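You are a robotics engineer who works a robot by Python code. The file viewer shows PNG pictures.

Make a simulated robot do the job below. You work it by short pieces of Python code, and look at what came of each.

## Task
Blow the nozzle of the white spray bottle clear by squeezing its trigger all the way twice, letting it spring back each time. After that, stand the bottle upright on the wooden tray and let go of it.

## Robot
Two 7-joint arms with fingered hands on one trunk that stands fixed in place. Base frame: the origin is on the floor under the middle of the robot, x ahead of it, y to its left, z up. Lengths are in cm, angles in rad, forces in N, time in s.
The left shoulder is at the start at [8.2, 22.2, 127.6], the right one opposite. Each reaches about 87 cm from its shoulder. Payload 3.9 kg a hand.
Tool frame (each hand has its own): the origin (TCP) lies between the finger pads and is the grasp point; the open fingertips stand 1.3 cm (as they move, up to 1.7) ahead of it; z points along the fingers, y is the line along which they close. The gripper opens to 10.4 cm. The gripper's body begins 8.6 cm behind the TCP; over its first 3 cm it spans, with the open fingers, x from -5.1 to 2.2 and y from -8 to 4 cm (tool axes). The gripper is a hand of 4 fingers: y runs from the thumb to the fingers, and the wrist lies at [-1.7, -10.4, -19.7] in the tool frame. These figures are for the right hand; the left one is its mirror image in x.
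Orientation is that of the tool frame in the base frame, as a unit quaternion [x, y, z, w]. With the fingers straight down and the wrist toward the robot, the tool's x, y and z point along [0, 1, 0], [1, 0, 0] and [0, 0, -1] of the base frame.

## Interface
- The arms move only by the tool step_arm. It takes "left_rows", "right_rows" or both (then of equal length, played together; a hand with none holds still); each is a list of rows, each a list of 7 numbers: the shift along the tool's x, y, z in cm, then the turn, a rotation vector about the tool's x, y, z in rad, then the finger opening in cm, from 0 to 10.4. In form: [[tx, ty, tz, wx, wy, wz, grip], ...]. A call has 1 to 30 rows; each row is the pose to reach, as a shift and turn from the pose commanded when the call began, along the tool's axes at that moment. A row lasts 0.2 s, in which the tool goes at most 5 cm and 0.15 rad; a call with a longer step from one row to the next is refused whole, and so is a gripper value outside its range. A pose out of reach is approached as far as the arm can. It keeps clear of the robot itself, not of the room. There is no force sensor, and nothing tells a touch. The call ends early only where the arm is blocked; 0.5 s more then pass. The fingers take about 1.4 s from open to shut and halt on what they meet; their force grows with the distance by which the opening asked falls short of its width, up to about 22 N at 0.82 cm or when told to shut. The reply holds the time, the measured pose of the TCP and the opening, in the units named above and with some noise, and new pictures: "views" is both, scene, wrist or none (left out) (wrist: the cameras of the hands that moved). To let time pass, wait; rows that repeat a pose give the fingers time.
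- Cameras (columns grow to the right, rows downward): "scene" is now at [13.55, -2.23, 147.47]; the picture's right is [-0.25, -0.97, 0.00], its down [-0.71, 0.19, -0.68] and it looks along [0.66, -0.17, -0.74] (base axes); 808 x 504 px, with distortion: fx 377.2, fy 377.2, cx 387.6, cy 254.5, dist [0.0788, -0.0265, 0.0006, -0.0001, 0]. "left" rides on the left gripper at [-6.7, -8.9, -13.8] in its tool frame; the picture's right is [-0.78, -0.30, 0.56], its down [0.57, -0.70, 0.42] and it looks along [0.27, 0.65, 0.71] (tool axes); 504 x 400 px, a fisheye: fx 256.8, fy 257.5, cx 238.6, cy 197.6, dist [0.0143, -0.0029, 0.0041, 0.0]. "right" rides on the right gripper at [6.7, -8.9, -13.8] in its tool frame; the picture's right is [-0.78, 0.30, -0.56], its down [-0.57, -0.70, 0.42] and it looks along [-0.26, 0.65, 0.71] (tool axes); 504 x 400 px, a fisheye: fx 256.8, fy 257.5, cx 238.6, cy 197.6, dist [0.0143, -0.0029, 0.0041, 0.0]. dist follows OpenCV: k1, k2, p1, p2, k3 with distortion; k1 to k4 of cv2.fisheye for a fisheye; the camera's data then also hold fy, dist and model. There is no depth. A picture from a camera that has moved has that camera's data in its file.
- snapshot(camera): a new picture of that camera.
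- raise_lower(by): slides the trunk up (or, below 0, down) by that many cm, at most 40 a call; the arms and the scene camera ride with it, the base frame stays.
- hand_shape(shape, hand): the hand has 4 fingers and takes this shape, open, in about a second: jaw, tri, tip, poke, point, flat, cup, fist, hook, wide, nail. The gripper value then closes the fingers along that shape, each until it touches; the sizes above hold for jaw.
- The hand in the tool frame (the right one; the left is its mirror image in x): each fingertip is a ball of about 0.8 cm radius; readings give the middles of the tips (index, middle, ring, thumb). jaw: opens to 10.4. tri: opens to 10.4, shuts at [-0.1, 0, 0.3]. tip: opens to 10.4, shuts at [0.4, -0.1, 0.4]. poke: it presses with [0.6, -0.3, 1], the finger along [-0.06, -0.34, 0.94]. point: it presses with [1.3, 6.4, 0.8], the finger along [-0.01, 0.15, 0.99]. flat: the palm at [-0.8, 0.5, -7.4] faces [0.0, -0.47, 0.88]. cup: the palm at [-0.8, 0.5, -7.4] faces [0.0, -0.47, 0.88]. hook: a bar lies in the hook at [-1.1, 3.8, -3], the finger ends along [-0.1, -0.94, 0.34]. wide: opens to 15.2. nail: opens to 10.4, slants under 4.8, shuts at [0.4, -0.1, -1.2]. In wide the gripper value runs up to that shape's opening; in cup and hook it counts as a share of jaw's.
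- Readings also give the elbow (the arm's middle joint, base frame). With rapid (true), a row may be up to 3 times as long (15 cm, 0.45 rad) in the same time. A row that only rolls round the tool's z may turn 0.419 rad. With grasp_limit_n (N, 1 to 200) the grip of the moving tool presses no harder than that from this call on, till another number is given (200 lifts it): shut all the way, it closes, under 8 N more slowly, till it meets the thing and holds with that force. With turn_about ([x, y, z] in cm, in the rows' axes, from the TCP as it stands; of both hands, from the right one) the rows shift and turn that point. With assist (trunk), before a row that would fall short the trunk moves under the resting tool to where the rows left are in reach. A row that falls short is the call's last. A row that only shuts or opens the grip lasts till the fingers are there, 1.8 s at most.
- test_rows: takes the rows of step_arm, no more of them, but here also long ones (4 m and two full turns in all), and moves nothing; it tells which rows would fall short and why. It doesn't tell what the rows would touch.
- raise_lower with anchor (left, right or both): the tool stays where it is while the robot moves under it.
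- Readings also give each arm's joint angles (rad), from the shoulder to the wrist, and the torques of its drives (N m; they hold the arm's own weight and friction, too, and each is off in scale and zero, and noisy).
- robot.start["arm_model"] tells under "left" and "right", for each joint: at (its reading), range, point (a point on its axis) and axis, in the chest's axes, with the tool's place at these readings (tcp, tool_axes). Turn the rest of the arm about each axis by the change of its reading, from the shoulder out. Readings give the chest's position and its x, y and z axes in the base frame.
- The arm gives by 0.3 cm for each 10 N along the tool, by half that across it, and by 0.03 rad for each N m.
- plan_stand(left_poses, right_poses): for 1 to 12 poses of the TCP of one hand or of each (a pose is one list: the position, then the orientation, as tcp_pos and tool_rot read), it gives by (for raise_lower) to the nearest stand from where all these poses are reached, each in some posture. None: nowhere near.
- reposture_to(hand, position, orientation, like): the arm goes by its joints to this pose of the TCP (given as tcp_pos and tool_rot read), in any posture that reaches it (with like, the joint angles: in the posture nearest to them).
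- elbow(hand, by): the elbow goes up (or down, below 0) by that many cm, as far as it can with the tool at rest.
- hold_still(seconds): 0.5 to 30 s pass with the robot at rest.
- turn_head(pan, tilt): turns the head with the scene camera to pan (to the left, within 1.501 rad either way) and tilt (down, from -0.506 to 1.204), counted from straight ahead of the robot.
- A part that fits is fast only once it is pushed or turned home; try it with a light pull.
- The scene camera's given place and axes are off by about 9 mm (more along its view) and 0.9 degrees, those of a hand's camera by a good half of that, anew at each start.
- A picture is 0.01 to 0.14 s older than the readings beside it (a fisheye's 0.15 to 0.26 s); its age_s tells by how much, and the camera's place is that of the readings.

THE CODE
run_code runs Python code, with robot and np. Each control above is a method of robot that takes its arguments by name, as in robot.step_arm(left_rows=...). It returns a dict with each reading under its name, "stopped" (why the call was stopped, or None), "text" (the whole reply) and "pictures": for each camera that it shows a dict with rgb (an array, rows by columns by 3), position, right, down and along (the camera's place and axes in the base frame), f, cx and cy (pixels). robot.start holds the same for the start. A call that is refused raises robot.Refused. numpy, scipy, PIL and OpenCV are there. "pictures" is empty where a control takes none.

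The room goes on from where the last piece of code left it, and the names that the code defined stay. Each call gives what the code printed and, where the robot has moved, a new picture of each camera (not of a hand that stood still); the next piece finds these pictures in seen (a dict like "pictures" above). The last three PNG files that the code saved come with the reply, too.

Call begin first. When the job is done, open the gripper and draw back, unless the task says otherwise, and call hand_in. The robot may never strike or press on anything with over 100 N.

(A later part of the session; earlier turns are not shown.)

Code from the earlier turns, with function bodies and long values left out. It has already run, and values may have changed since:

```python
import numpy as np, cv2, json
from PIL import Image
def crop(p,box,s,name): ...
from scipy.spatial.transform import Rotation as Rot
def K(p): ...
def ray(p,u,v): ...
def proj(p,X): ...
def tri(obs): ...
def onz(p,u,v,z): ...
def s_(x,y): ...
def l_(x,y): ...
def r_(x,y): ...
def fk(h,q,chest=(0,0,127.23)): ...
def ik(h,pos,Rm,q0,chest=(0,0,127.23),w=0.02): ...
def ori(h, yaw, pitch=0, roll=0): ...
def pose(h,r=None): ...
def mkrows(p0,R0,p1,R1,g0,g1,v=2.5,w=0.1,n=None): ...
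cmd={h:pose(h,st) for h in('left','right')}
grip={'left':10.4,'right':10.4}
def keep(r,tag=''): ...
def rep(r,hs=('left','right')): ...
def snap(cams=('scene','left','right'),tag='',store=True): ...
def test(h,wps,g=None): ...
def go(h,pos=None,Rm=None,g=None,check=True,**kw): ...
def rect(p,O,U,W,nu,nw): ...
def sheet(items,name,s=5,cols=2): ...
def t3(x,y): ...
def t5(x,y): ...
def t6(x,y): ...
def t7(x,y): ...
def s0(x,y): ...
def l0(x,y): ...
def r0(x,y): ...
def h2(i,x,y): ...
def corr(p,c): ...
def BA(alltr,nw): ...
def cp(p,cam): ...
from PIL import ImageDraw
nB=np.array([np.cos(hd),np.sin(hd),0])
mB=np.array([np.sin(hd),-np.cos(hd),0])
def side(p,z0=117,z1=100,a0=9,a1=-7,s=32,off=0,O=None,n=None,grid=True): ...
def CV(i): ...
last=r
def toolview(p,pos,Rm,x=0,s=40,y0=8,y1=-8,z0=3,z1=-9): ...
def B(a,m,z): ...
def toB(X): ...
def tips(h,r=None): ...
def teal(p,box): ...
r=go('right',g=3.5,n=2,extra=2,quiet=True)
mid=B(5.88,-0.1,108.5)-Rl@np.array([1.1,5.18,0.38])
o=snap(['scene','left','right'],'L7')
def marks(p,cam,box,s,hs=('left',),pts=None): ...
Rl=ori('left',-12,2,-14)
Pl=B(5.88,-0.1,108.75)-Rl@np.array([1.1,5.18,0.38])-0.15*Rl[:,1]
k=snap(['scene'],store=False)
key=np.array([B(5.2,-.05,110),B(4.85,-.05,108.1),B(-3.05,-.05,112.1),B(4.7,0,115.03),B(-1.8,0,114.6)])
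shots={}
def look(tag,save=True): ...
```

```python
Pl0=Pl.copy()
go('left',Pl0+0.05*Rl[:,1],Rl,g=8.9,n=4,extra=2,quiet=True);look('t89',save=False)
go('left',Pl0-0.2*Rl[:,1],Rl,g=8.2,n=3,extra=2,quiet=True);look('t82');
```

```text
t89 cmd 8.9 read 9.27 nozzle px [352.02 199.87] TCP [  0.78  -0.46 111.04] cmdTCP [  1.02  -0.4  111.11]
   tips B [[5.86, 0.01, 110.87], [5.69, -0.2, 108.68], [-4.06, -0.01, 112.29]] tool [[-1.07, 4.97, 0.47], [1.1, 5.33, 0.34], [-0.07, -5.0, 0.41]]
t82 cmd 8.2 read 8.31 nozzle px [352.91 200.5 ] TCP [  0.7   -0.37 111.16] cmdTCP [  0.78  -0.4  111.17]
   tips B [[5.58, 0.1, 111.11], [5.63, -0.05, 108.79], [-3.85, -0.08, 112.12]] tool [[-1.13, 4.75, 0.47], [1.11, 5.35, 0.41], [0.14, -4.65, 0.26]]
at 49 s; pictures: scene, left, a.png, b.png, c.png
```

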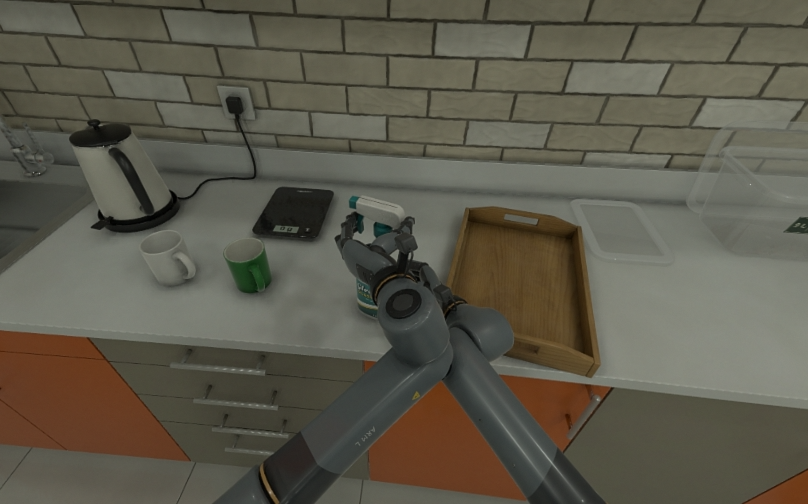

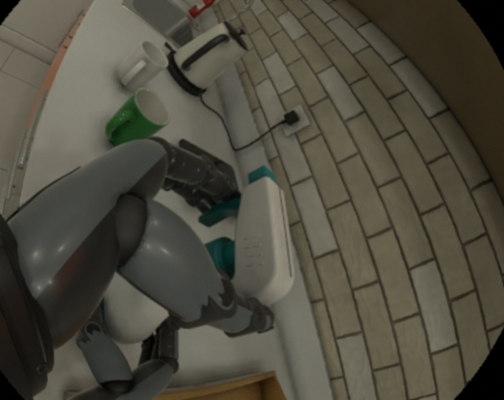

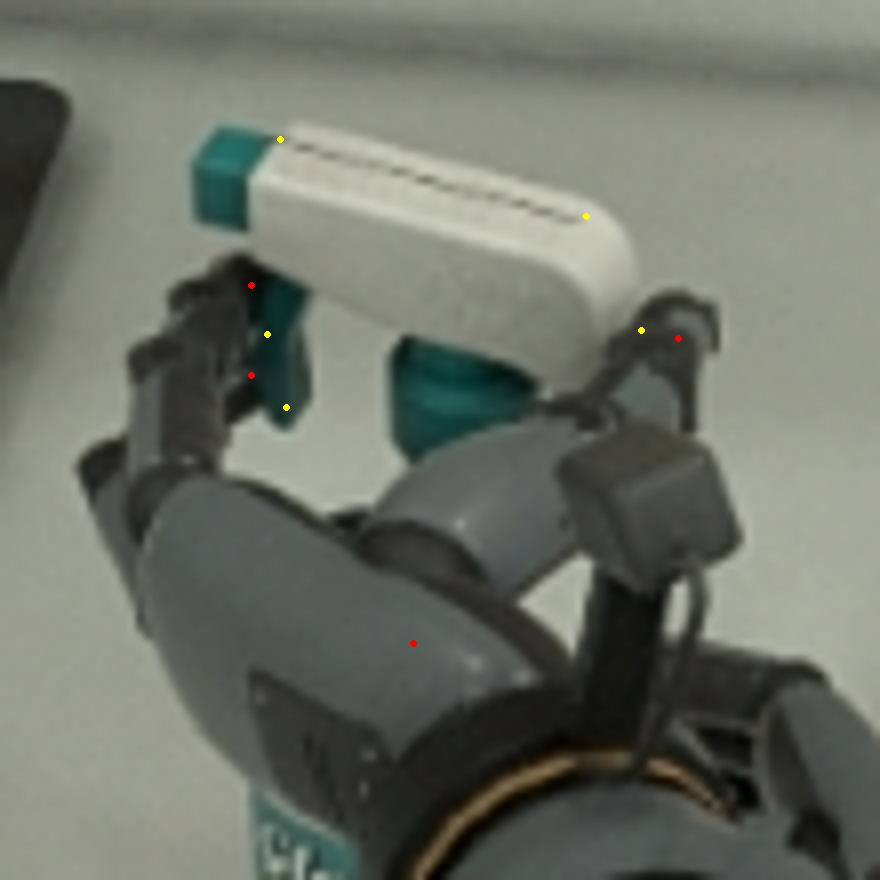

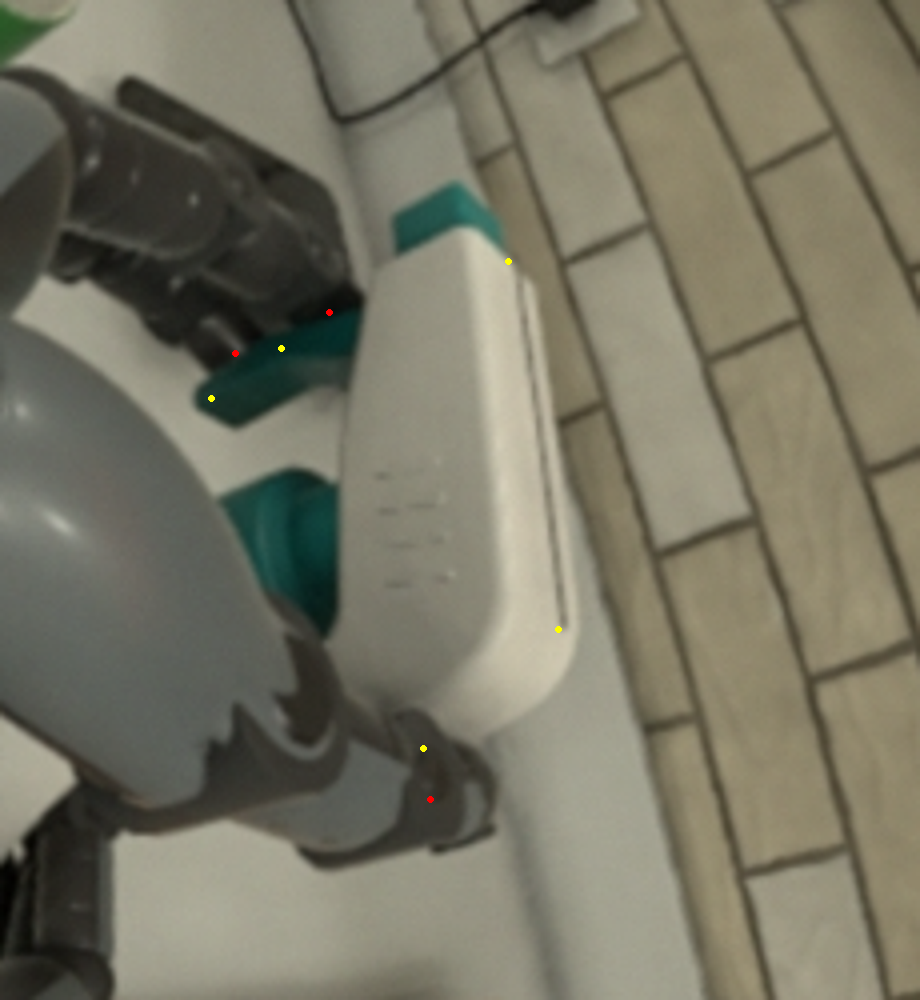

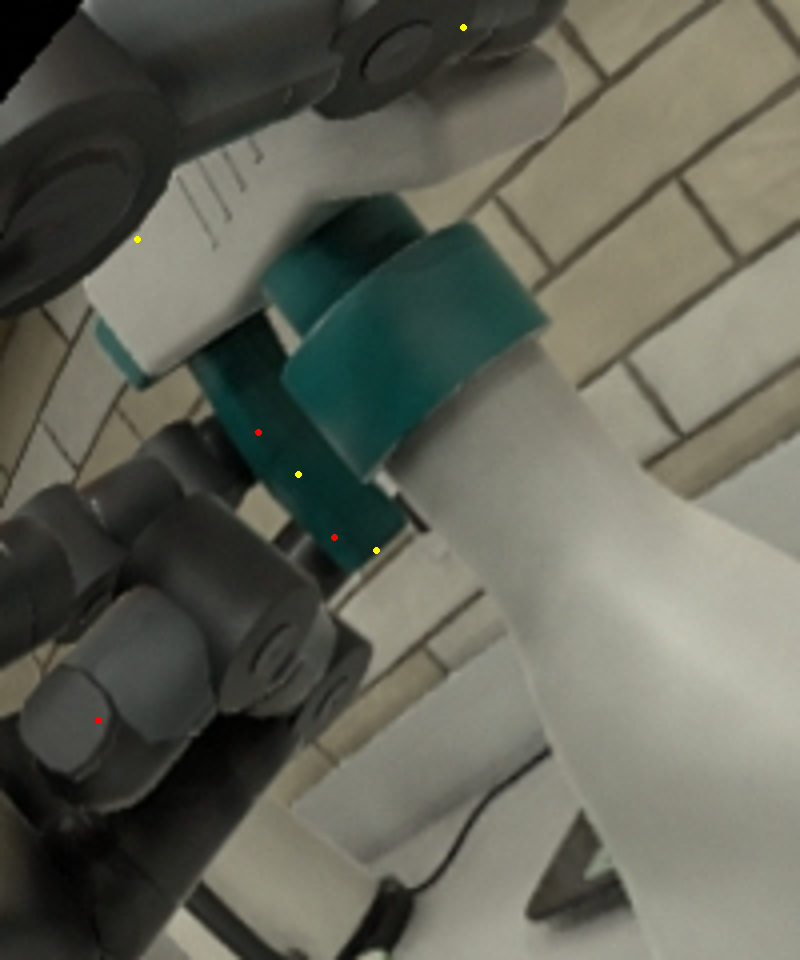

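```python
go('left',Pl0-0.35*Rl[:,1],Rl,g=7.6,n=3,extra=2,quiet=True);look('t76',save=False)
go('left',Pl0-0.5*Rl[:,1],Rl,g=7.0,n=3,extra=2,quiet=True);look('t70');
```

```text
t76 cmd 7.6 read 8.13 nozzle px [352.98 200.14] TCP [  0.63  -0.45 111.17] cmdTCP [  0.63  -0.39 111.2 ]
   tips B [[5.38, 0.07, 111.03], [5.15, -0.08, 108.84], [-3.64, -0.03, 112.28]] tool [[-1.06, 4.63, 0.52], [1.13, 4.95, 0.46], [-0.04, -4.42, 0.38]]
t70 cmd 7.0 read 7.52 nozzle px [353.22 200.27] TCP [  0.49  -0.3  111.26] cmdTCP [  0.49  -0.39 111.24]
   tips B [[4.97, 0.17, 111.18], [4.63, 0.02, 109.08], [-3.69, 0.08, 112.33]] tool [[-1.06, 4.36, 0.47], [1.07, 4.55, 0.4], [-0.01, -4.32, 0.34]]
at 52 s; pictures: scene, left, a.png, b.png, c.png
```

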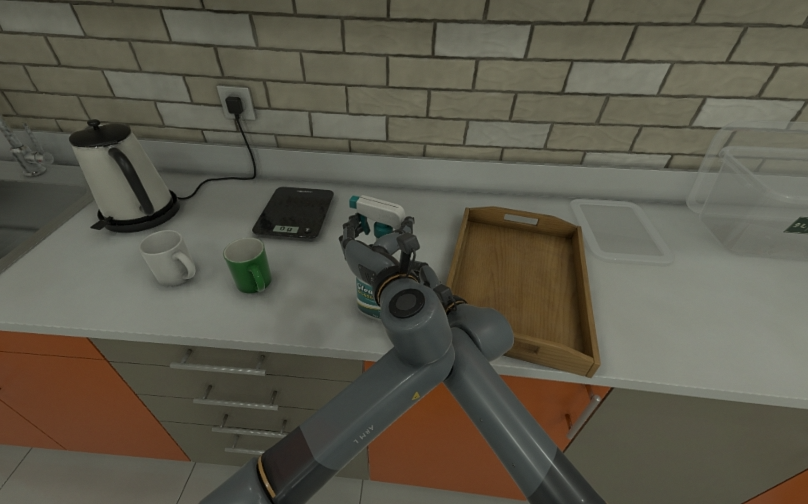

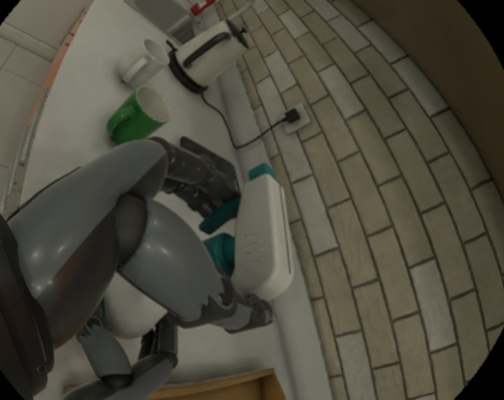

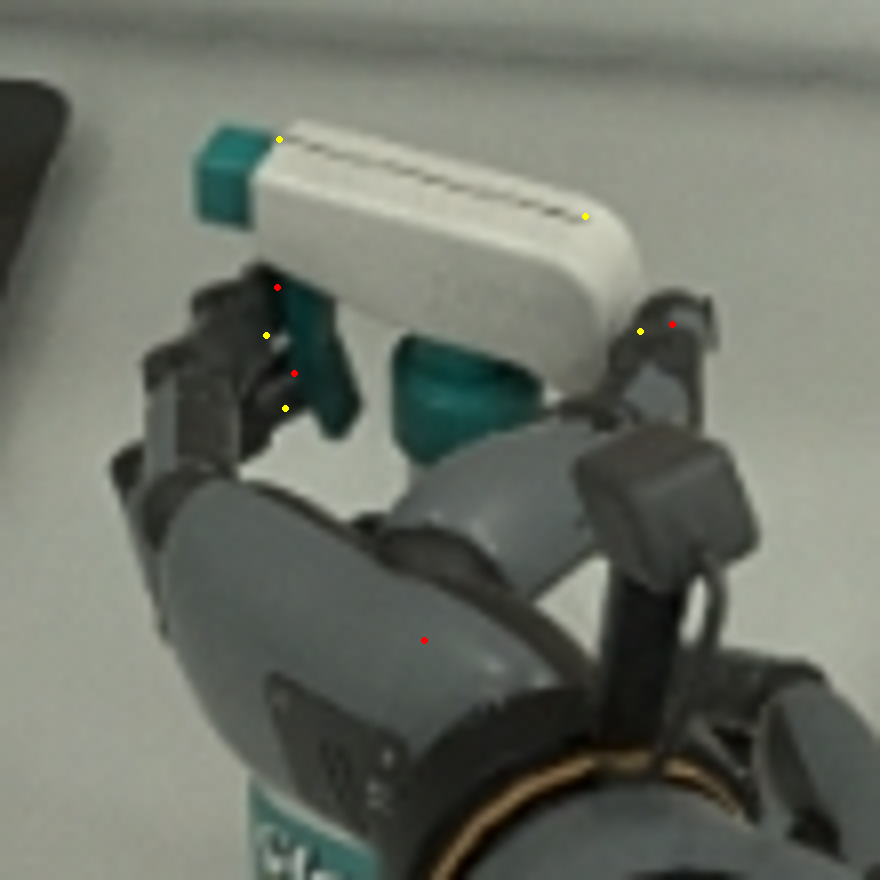

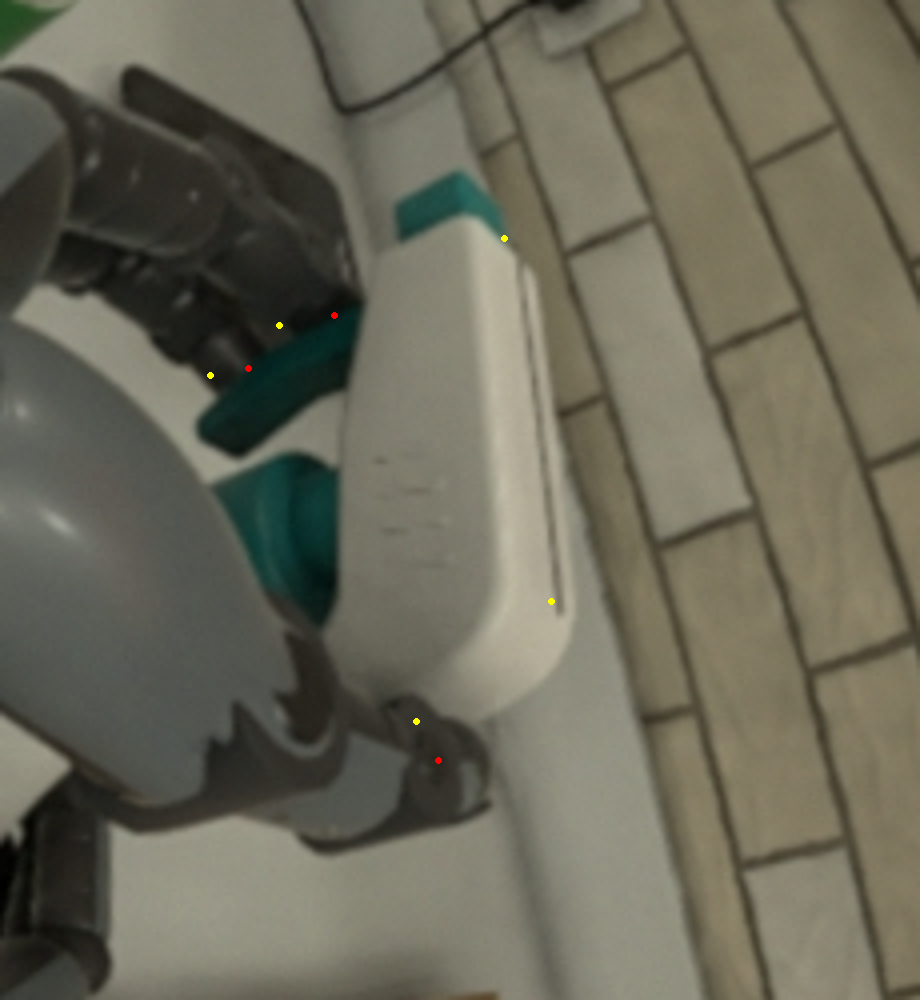

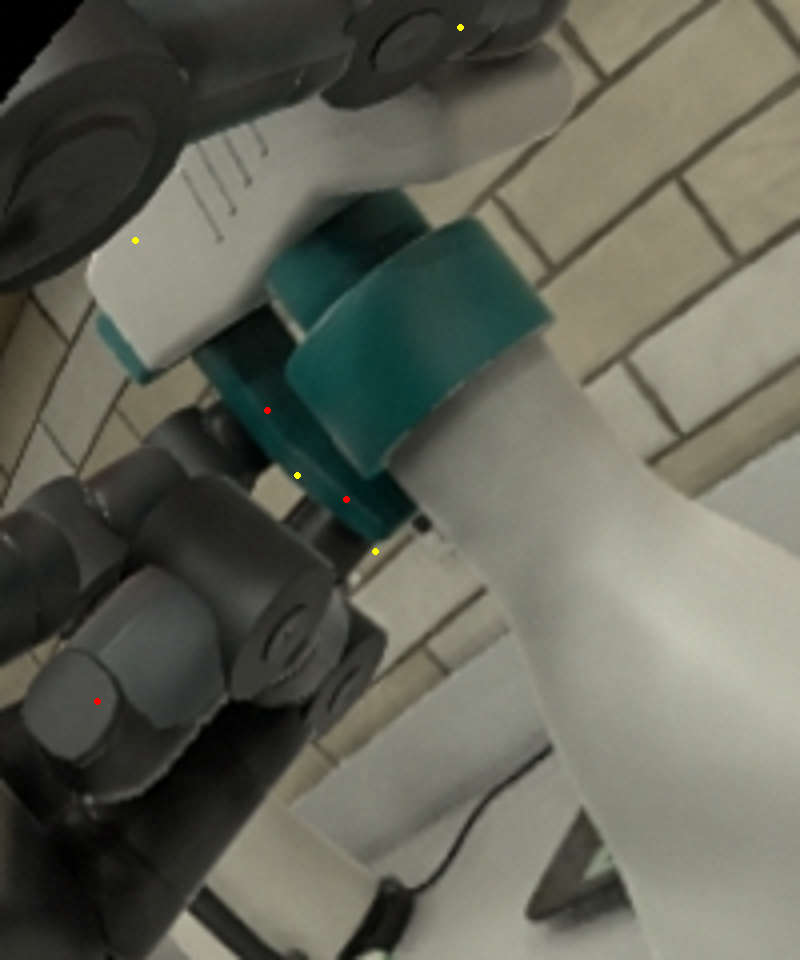

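```python
dn=np.array([0,0,-1.])
go('left',Pl0-0.65*Rl[:,1]+0.15*dn,Rl,g=6.4,n=3,extra=2,quiet=True);look('t64',save=False)
go('left',Pl0-0.75*Rl[:,1]+0.25*dn,Rl,g=5.8,n=3,extra=2,quiet=True);look('t58');
def strip(tags,name,cam='scene',cols=4):
    ims=[]
    for t in tags:
        im=Image.fromarray(side(cp(shots[t][0][cam],cam),z0=116,z1=106,a0=8,a1=0,s=42));ImageDraw.Draw(im).text((150,405),t,fill=(255,255,255));ims.append(np.array(im))
    while len(ims)%cols: ims.append(ims[0]*0)
    Image.fromarray(np.vstack([np.hstack(ims[i:i+cols]) for i in range(0,len(ims),cols)])).save(name)
strip(['in','t89','t82','t76','t70','t64','t58'],'d.png')
```

```text
t64 cmd 6.4 read 7.24 nozzle px [353.36 199.87] TCP [  0.17  -0.25 111.22] cmdTCP [  0.34  -0.39 111.13]
   tips B [[4.66, 0.22, 111.14], [4.24, 0.05, 109.05], [-3.82, 0.1, 112.24]] tool [[-1.06, 4.36, 0.47], [1.07, 4.48, 0.38], [0.0, -4.12, 0.32]]
t58 cmd 5.8 read 7.24 nozzle px [353.3  199.85] TCP [  0.18  -0.25 111.22] cmdTCP [  0.25  -0.39 111.05]
   tips B [[4.67, 0.22, 111.14], [4.25, 0.05, 109.05], [-3.81, 0.1, 112.24]] tool [[-1.06, 4.36, 0.47], [1.07, 4.48, 0.38], [0.0, -4.12, 0.32]]
at 54 s; pictures: scene, b.png, c.png, d.png
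```

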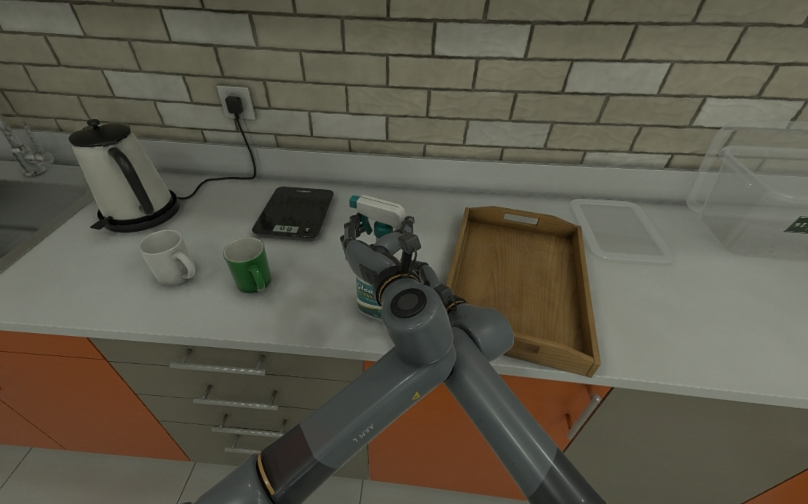

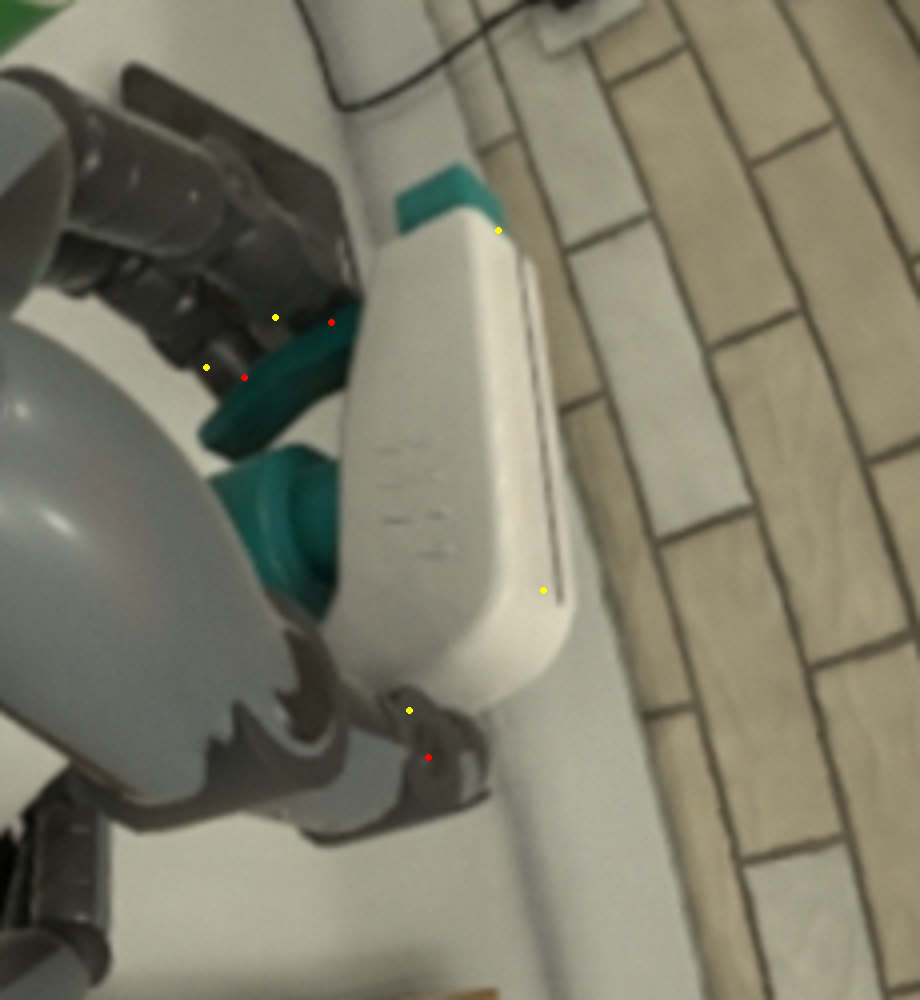

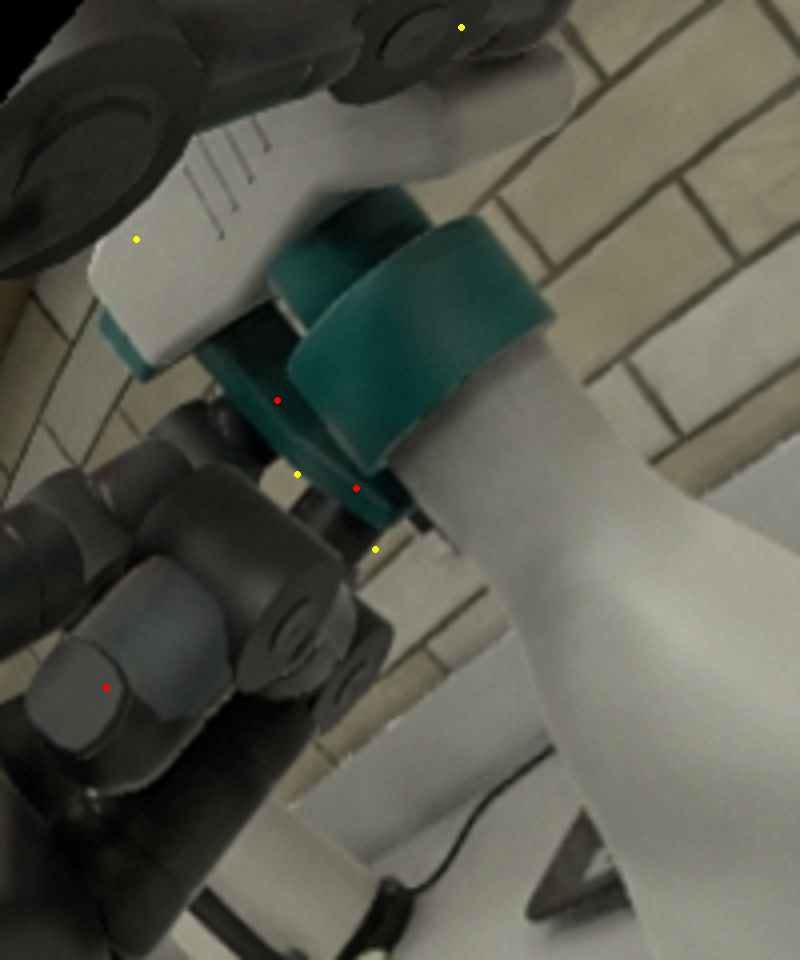

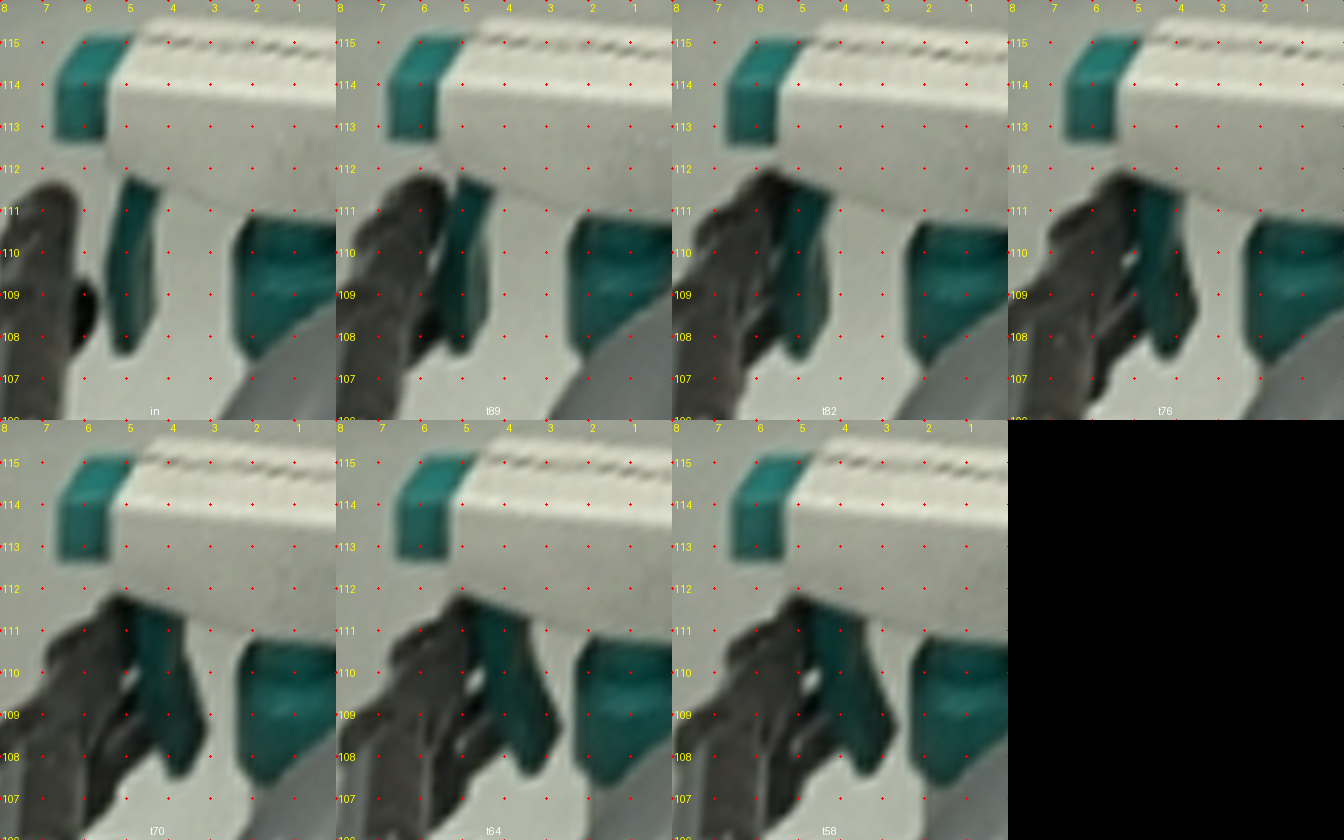

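```python
th=tips('left')[3].copy();Pa,Ra=cmd['left']
def rolled(deg,extra=np.zeros(3)):
    Rn=Ra@Rot.from_rotvec([0,0,np.radians(deg)]).as_matrix()
    return th+Rn@Ra.T@(Pa-th)+extra,Rn
go('left',*rolled(-3),g=5.8,n=4,extra=2,quiet=True);look('r3',save=False);rep(last)
go('left',*rolled(-6),g=5.0,n=4,extra=2,quiet=True);look('r6');rep(last)
strip(['in','t58','r3','r6'],'d.png')
```

```text
r3 cmd 5.8 read 7.24 nozzle px [353.43 200.93] TCP [  0.21  -0.47 111.09] cmdTCP [  0.18  -0.4  110.84]
   tips B [[4.69, -0.02, 110.83], [4.19, -0.19, 108.76], [-3.79, -0.14, 112.12]] tool [[-1.06, 4.36, 0.47], [1.07, 4.48, 0.38], [0.16, -4.13, 0.29]]
t 55.6 stopped None
  left [64.61, 6.55, 111.09] [-0.031, 0.72, -0.172, 0.672] g 7.24 q [0.367, 0.089, -0.684, 1.653, -0.965, -1.333, 3.007] tq [9.28, -2.06, 1.5, 5.05, -0.2, 0.73, -0.24]
  right [64.82, 6.63, 96.67] [0.634, 0.517, 0.446, -0.363] g 4.73 q [0.332, 0.183, -0.576, 1.531, 0.414, -0.396, 1.276] tq [12.43, -1.89, 1.7, 8.54, -0.58, 0.68, 0.02]
r6 cmd 5.0 read 7.04 nozzle px [353.03 200.69] TCP [  0.26  -0.4  111.06] cmdTCP [  0.1   -0.41 110.63]
   tips B [[4.89, -0.03, 110.63], [4.16, -0.1, 108.59], [-3.65, -0.05, 112.29]] tool [[-1.09, 4.52, 0.38], [1.07, 4.48, 0.38], [0.08, -4.1, 0.32]]
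t 57.3 stopped None
  left [64.69, 6.59, 111.06] [-0.042, 0.717, -0.185, 0.671] g 7.04 q [0.353, 0.065, -0.663, 1.655, -0.97, -1.312, 3.014] tq [8.3, -3.82, -0.1, 4.53, 0.57, 0.67, 0.03]
  right [64.83, 6.63, 96.64] [0.635, 0.517, 0.446, -0.362] g 4.72 q [0.332, 0.183, -0.576, 1.531, 0.412, -0.396, 1.276] tq [12.68, -2.78, 1.95, 9.57, -0.63, 0.93, 0.01]
at 57 s; pictures: scene, left, b.png, c.png, d.png
```

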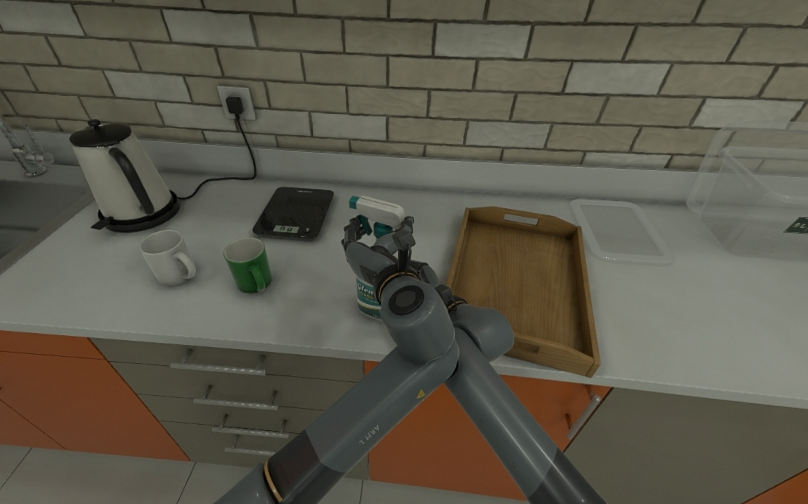

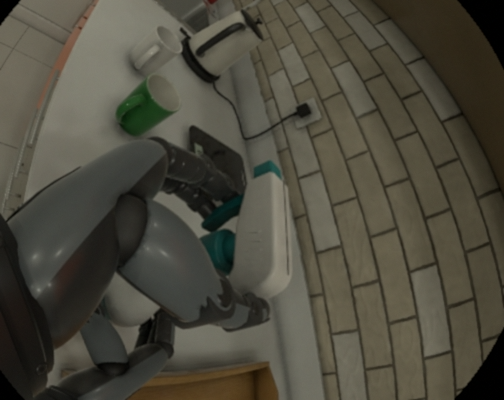

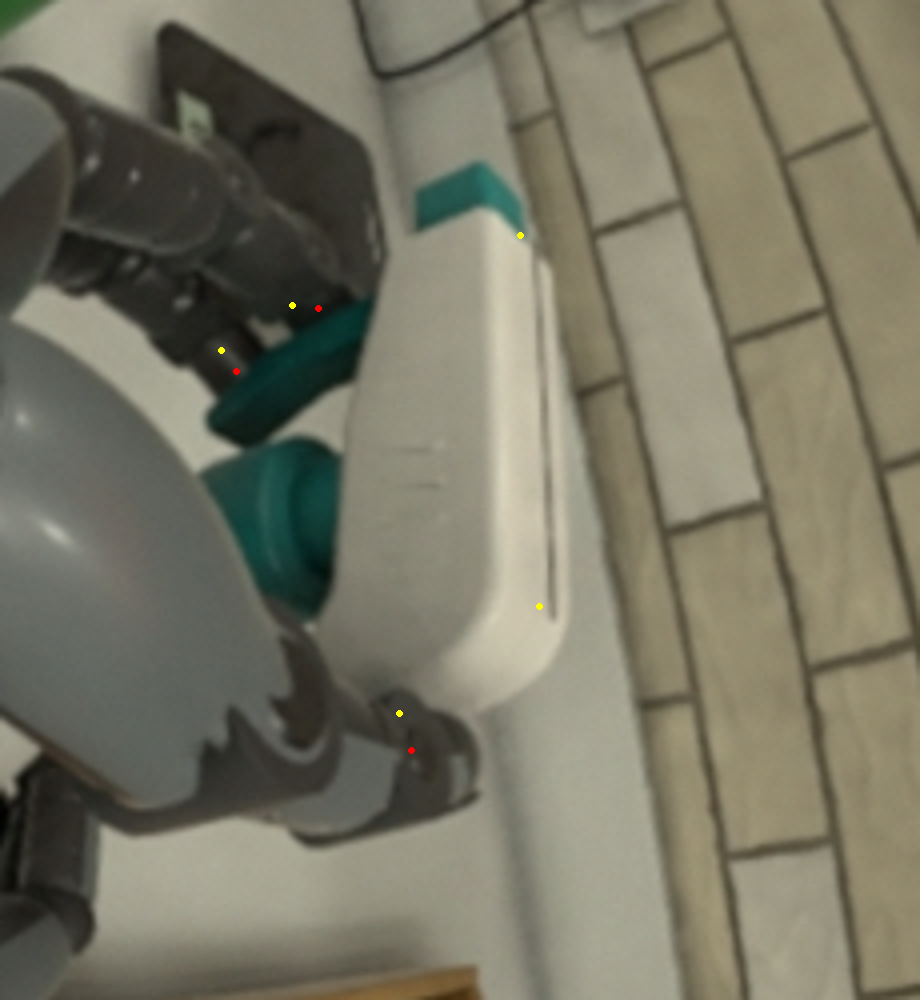

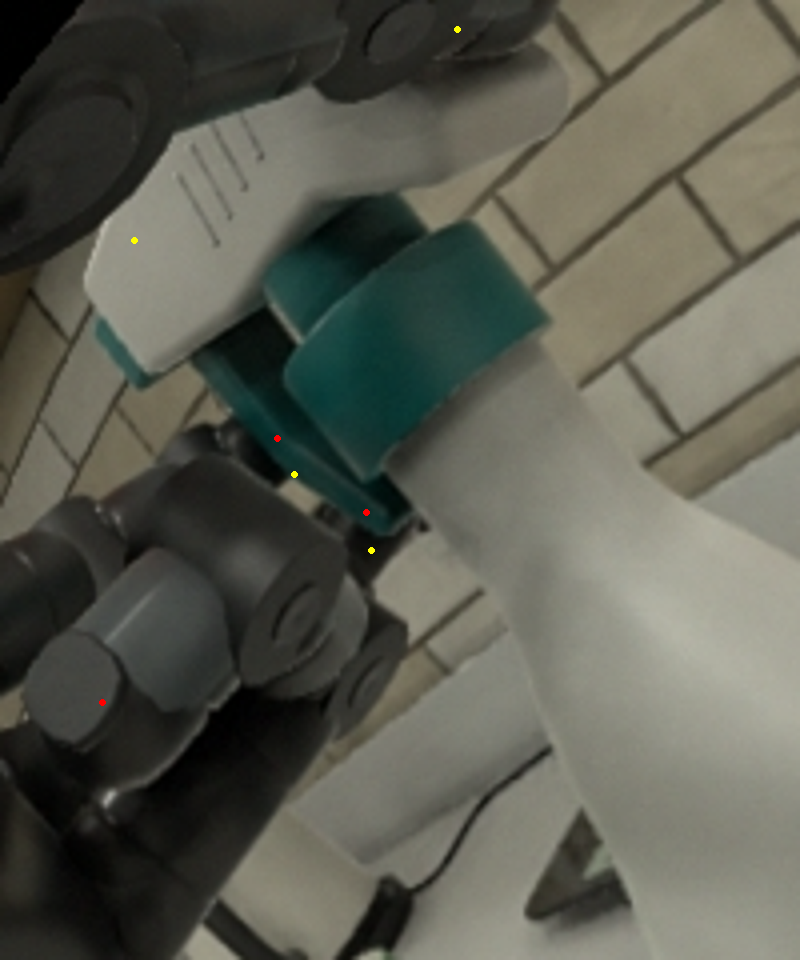

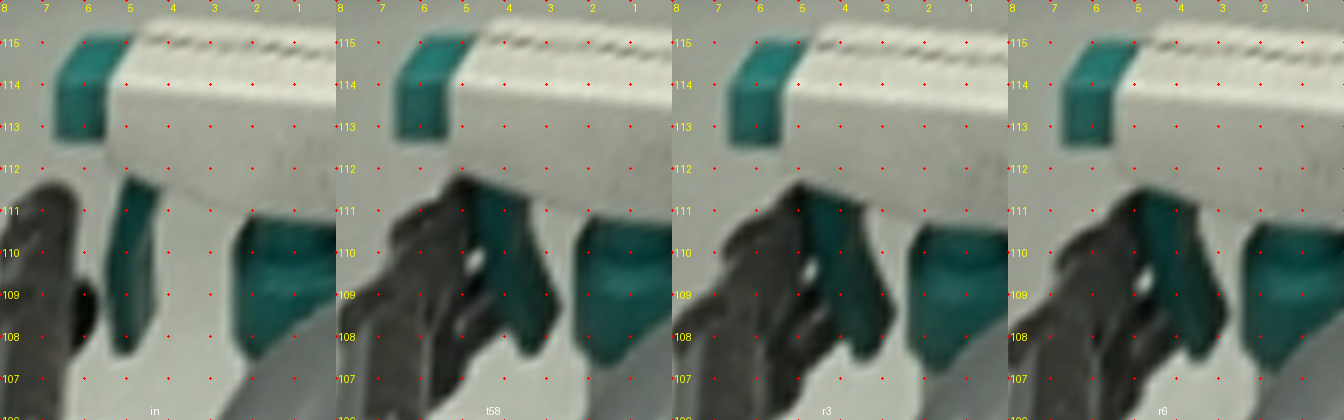

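```python
go('left',*rolled(-3),g=6.6,n=3,quiet=True)
Rl2=ori('left',-12,2,-16)
Pl2=B(5.88,-0.1,108.5)-Rl2@np.array([1.1,5.18,0.38])-0.15*Rl2[:,1]
go('left',Pl2,Rl2,g=8.8,n=6,quiet=True)
go('left',g=10.4,n=3,extra=5,quiet=True);look('rel1');rep(last)
strip(['in','t58','r6','rel1'],'d.png')
```

```text
rel1 cmd 10.4 read 10.25 nozzle px [352.68 200.53] TCP [  1.03  -0.35 111.17] cmdTCP [  1.06  -0.39 111.04]
   tips B [[7.03, -0.07, 110.72], [6.44, -0.06, 108.51], [-4.81, -0.24, 112.91]] tool [[-1.25, 5.88, 0.31], [1.04, 5.93, 0.4], [-0.05, -6.09, 0.03]]
t 63.7 stopped None
  left [64.9, 7.33, 111.17] [-0.027, 0.719, -0.168, 0.674] g 10.25 q [0.353, 0.087, -0.66, 1.653, -0.981, -1.304, 2.993] tq [10.84, -1.63, 3.21, 6.2, -1.18, 0.51, -0.28]
  right [64.77, 6.68, 96.66] [0.634, 0.518, 0.445, -0.363] g 4.76 q [0.333, 0.185, -0.578, 1.531, 0.415, -0.398, 1.276] tq [13.48, -2.69, 2.45, 9.84, -0.74, 1.13, 0.06]
at 64 s; pictures: scene, left, b.png, c.png, d.png
```

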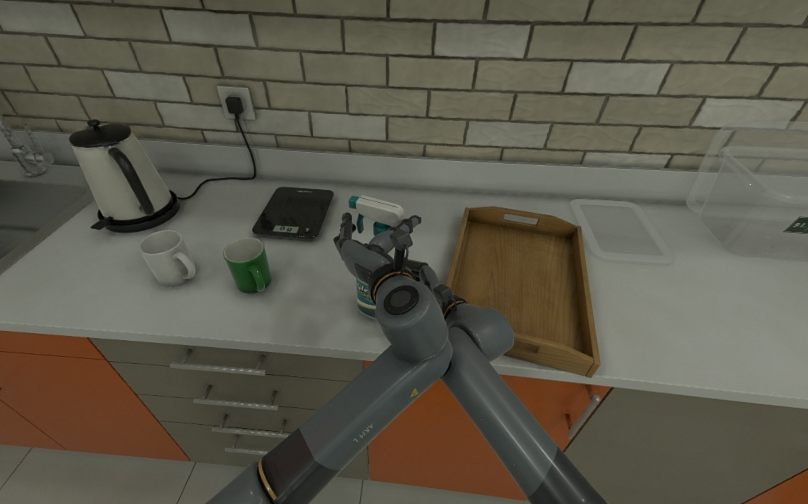

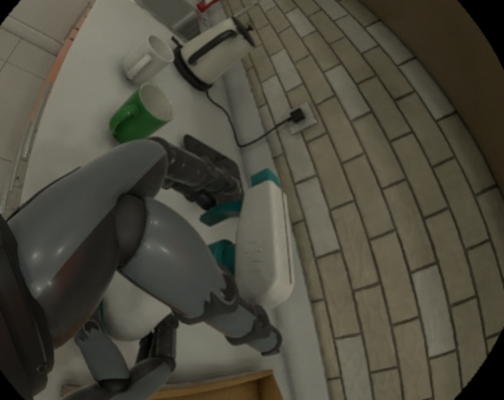

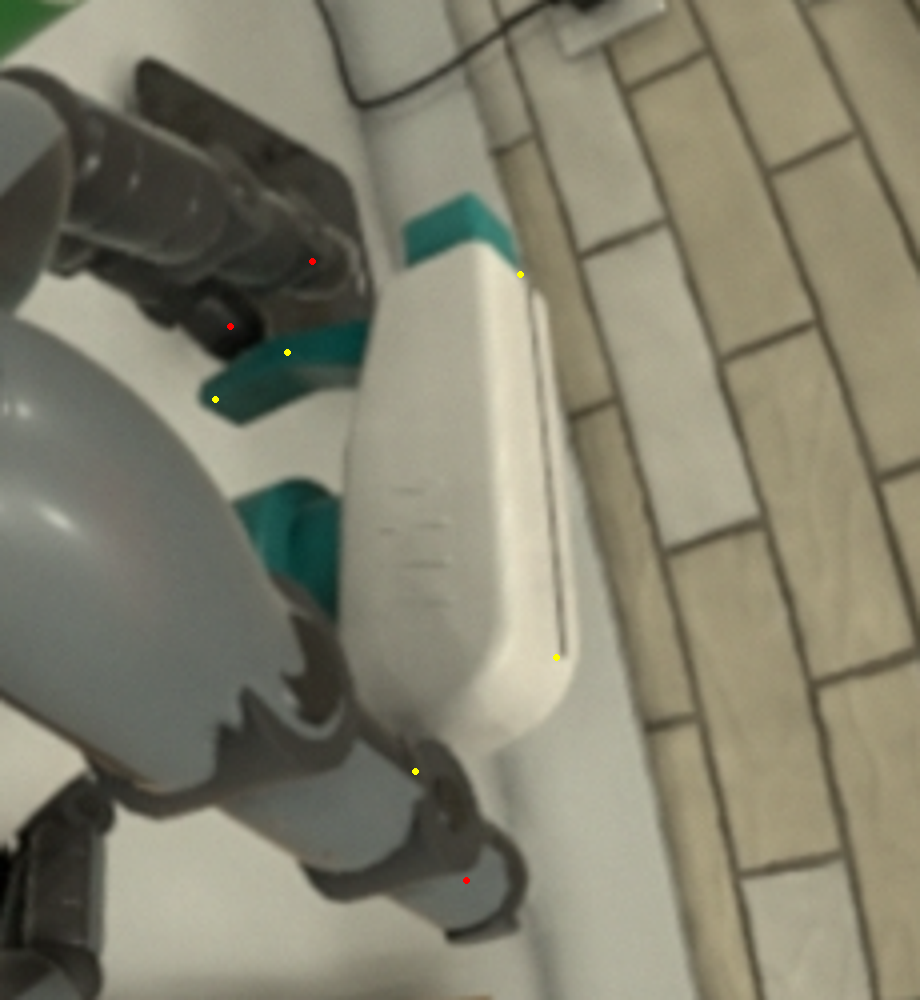

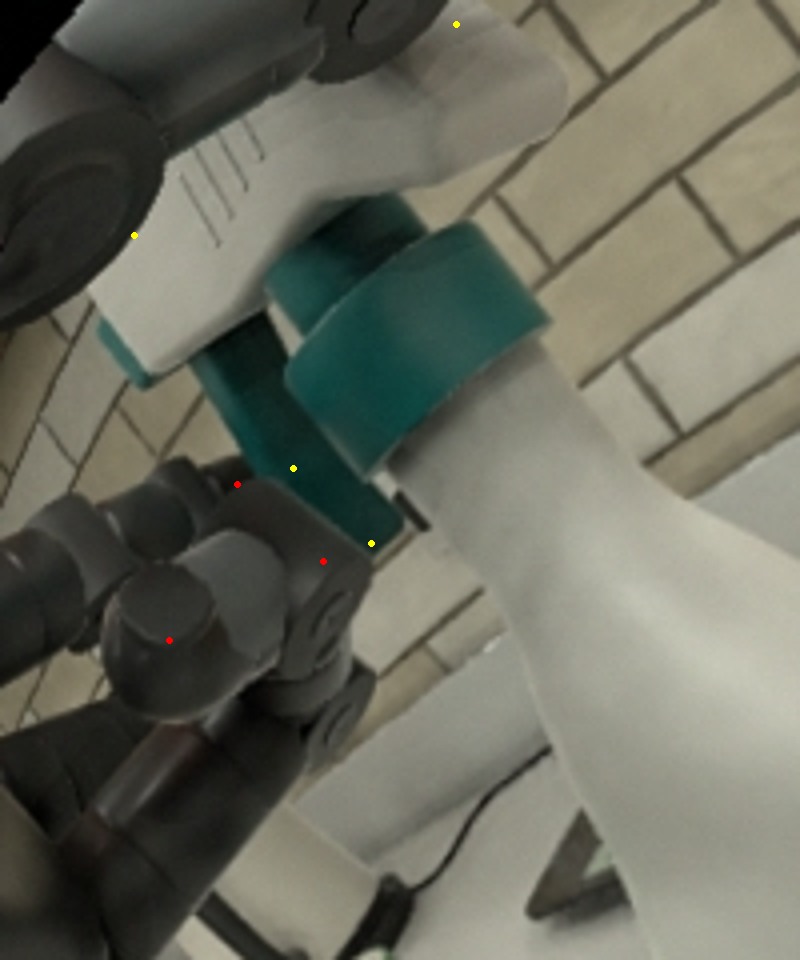

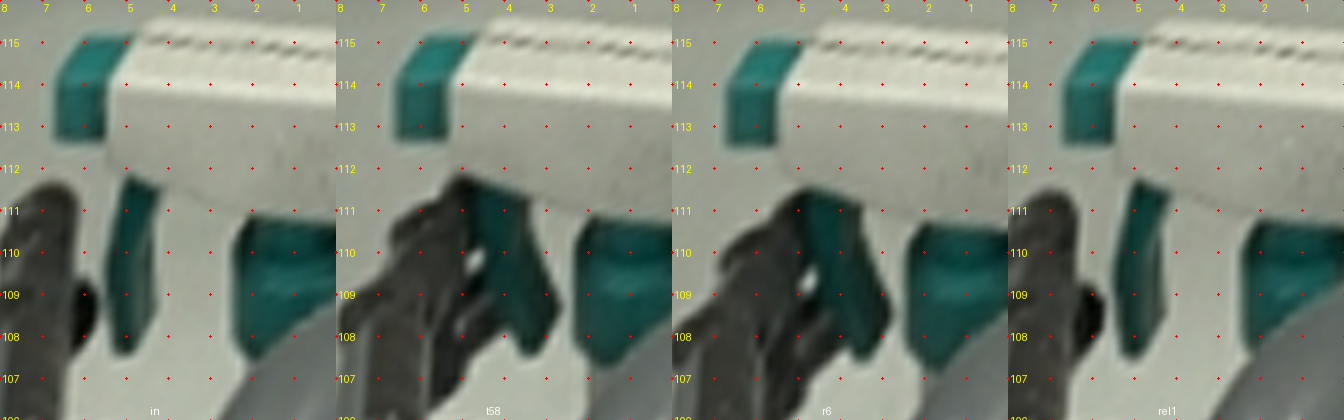

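```python
go('left',Pl2-0.05*Rl2[:,1]+0.1*dn,Rl2,g=8.7,n=4,quiet=True)
go('left',Pl2-0.8*Rl2[:,1]+0.2*dn,Rl2,g=6.3,n=6,quiet=True)
go('left',g=5.0,n=2,extra=4,quiet=True);look('sq2');rep(last)
strip(['rel1','t58','r6','sq2'],'d.png')
```

```text
sq2 cmd 5.0 read 7.56 nozzle px [353.14 200.24] TCP [  0.43  -0.37 111.13] cmdTCP [  0.29  -0.38 111.06]
   tips B [[5.03, 0.15, 111.0], [4.32, -0.02, 108.83], [-3.58, 0.07, 112.35]] tool [[-1.24, 4.43, 0.53], [1.05, 4.39, 0.44], [-0.01, -4.2, 0.38]]
t 69.4 stopped None
  left [64.76, 6.75, 111.13] [-0.032, 0.72, -0.173, 0.671] g 7.56 q [0.353, 0.068, -0.665, 1.649, -0.986, -1.316, 2.995] tq [14.0, -1.54, 3.77, 8.59, -2.98, 0.7, -0.4]
  right [64.77, 6.74, 96.6] [0.634, 0.516, 0.447, -0.362] g 4.75 q [0.332, 0.182, -0.576, 1.531, 0.412, -0.394, 1.276] tq [11.81, -0.38, 2.81, 7.92, -0.82, 0.54, 0.01]
at 69 s; pictures: scene, left, b.png, c.png, d.png
```

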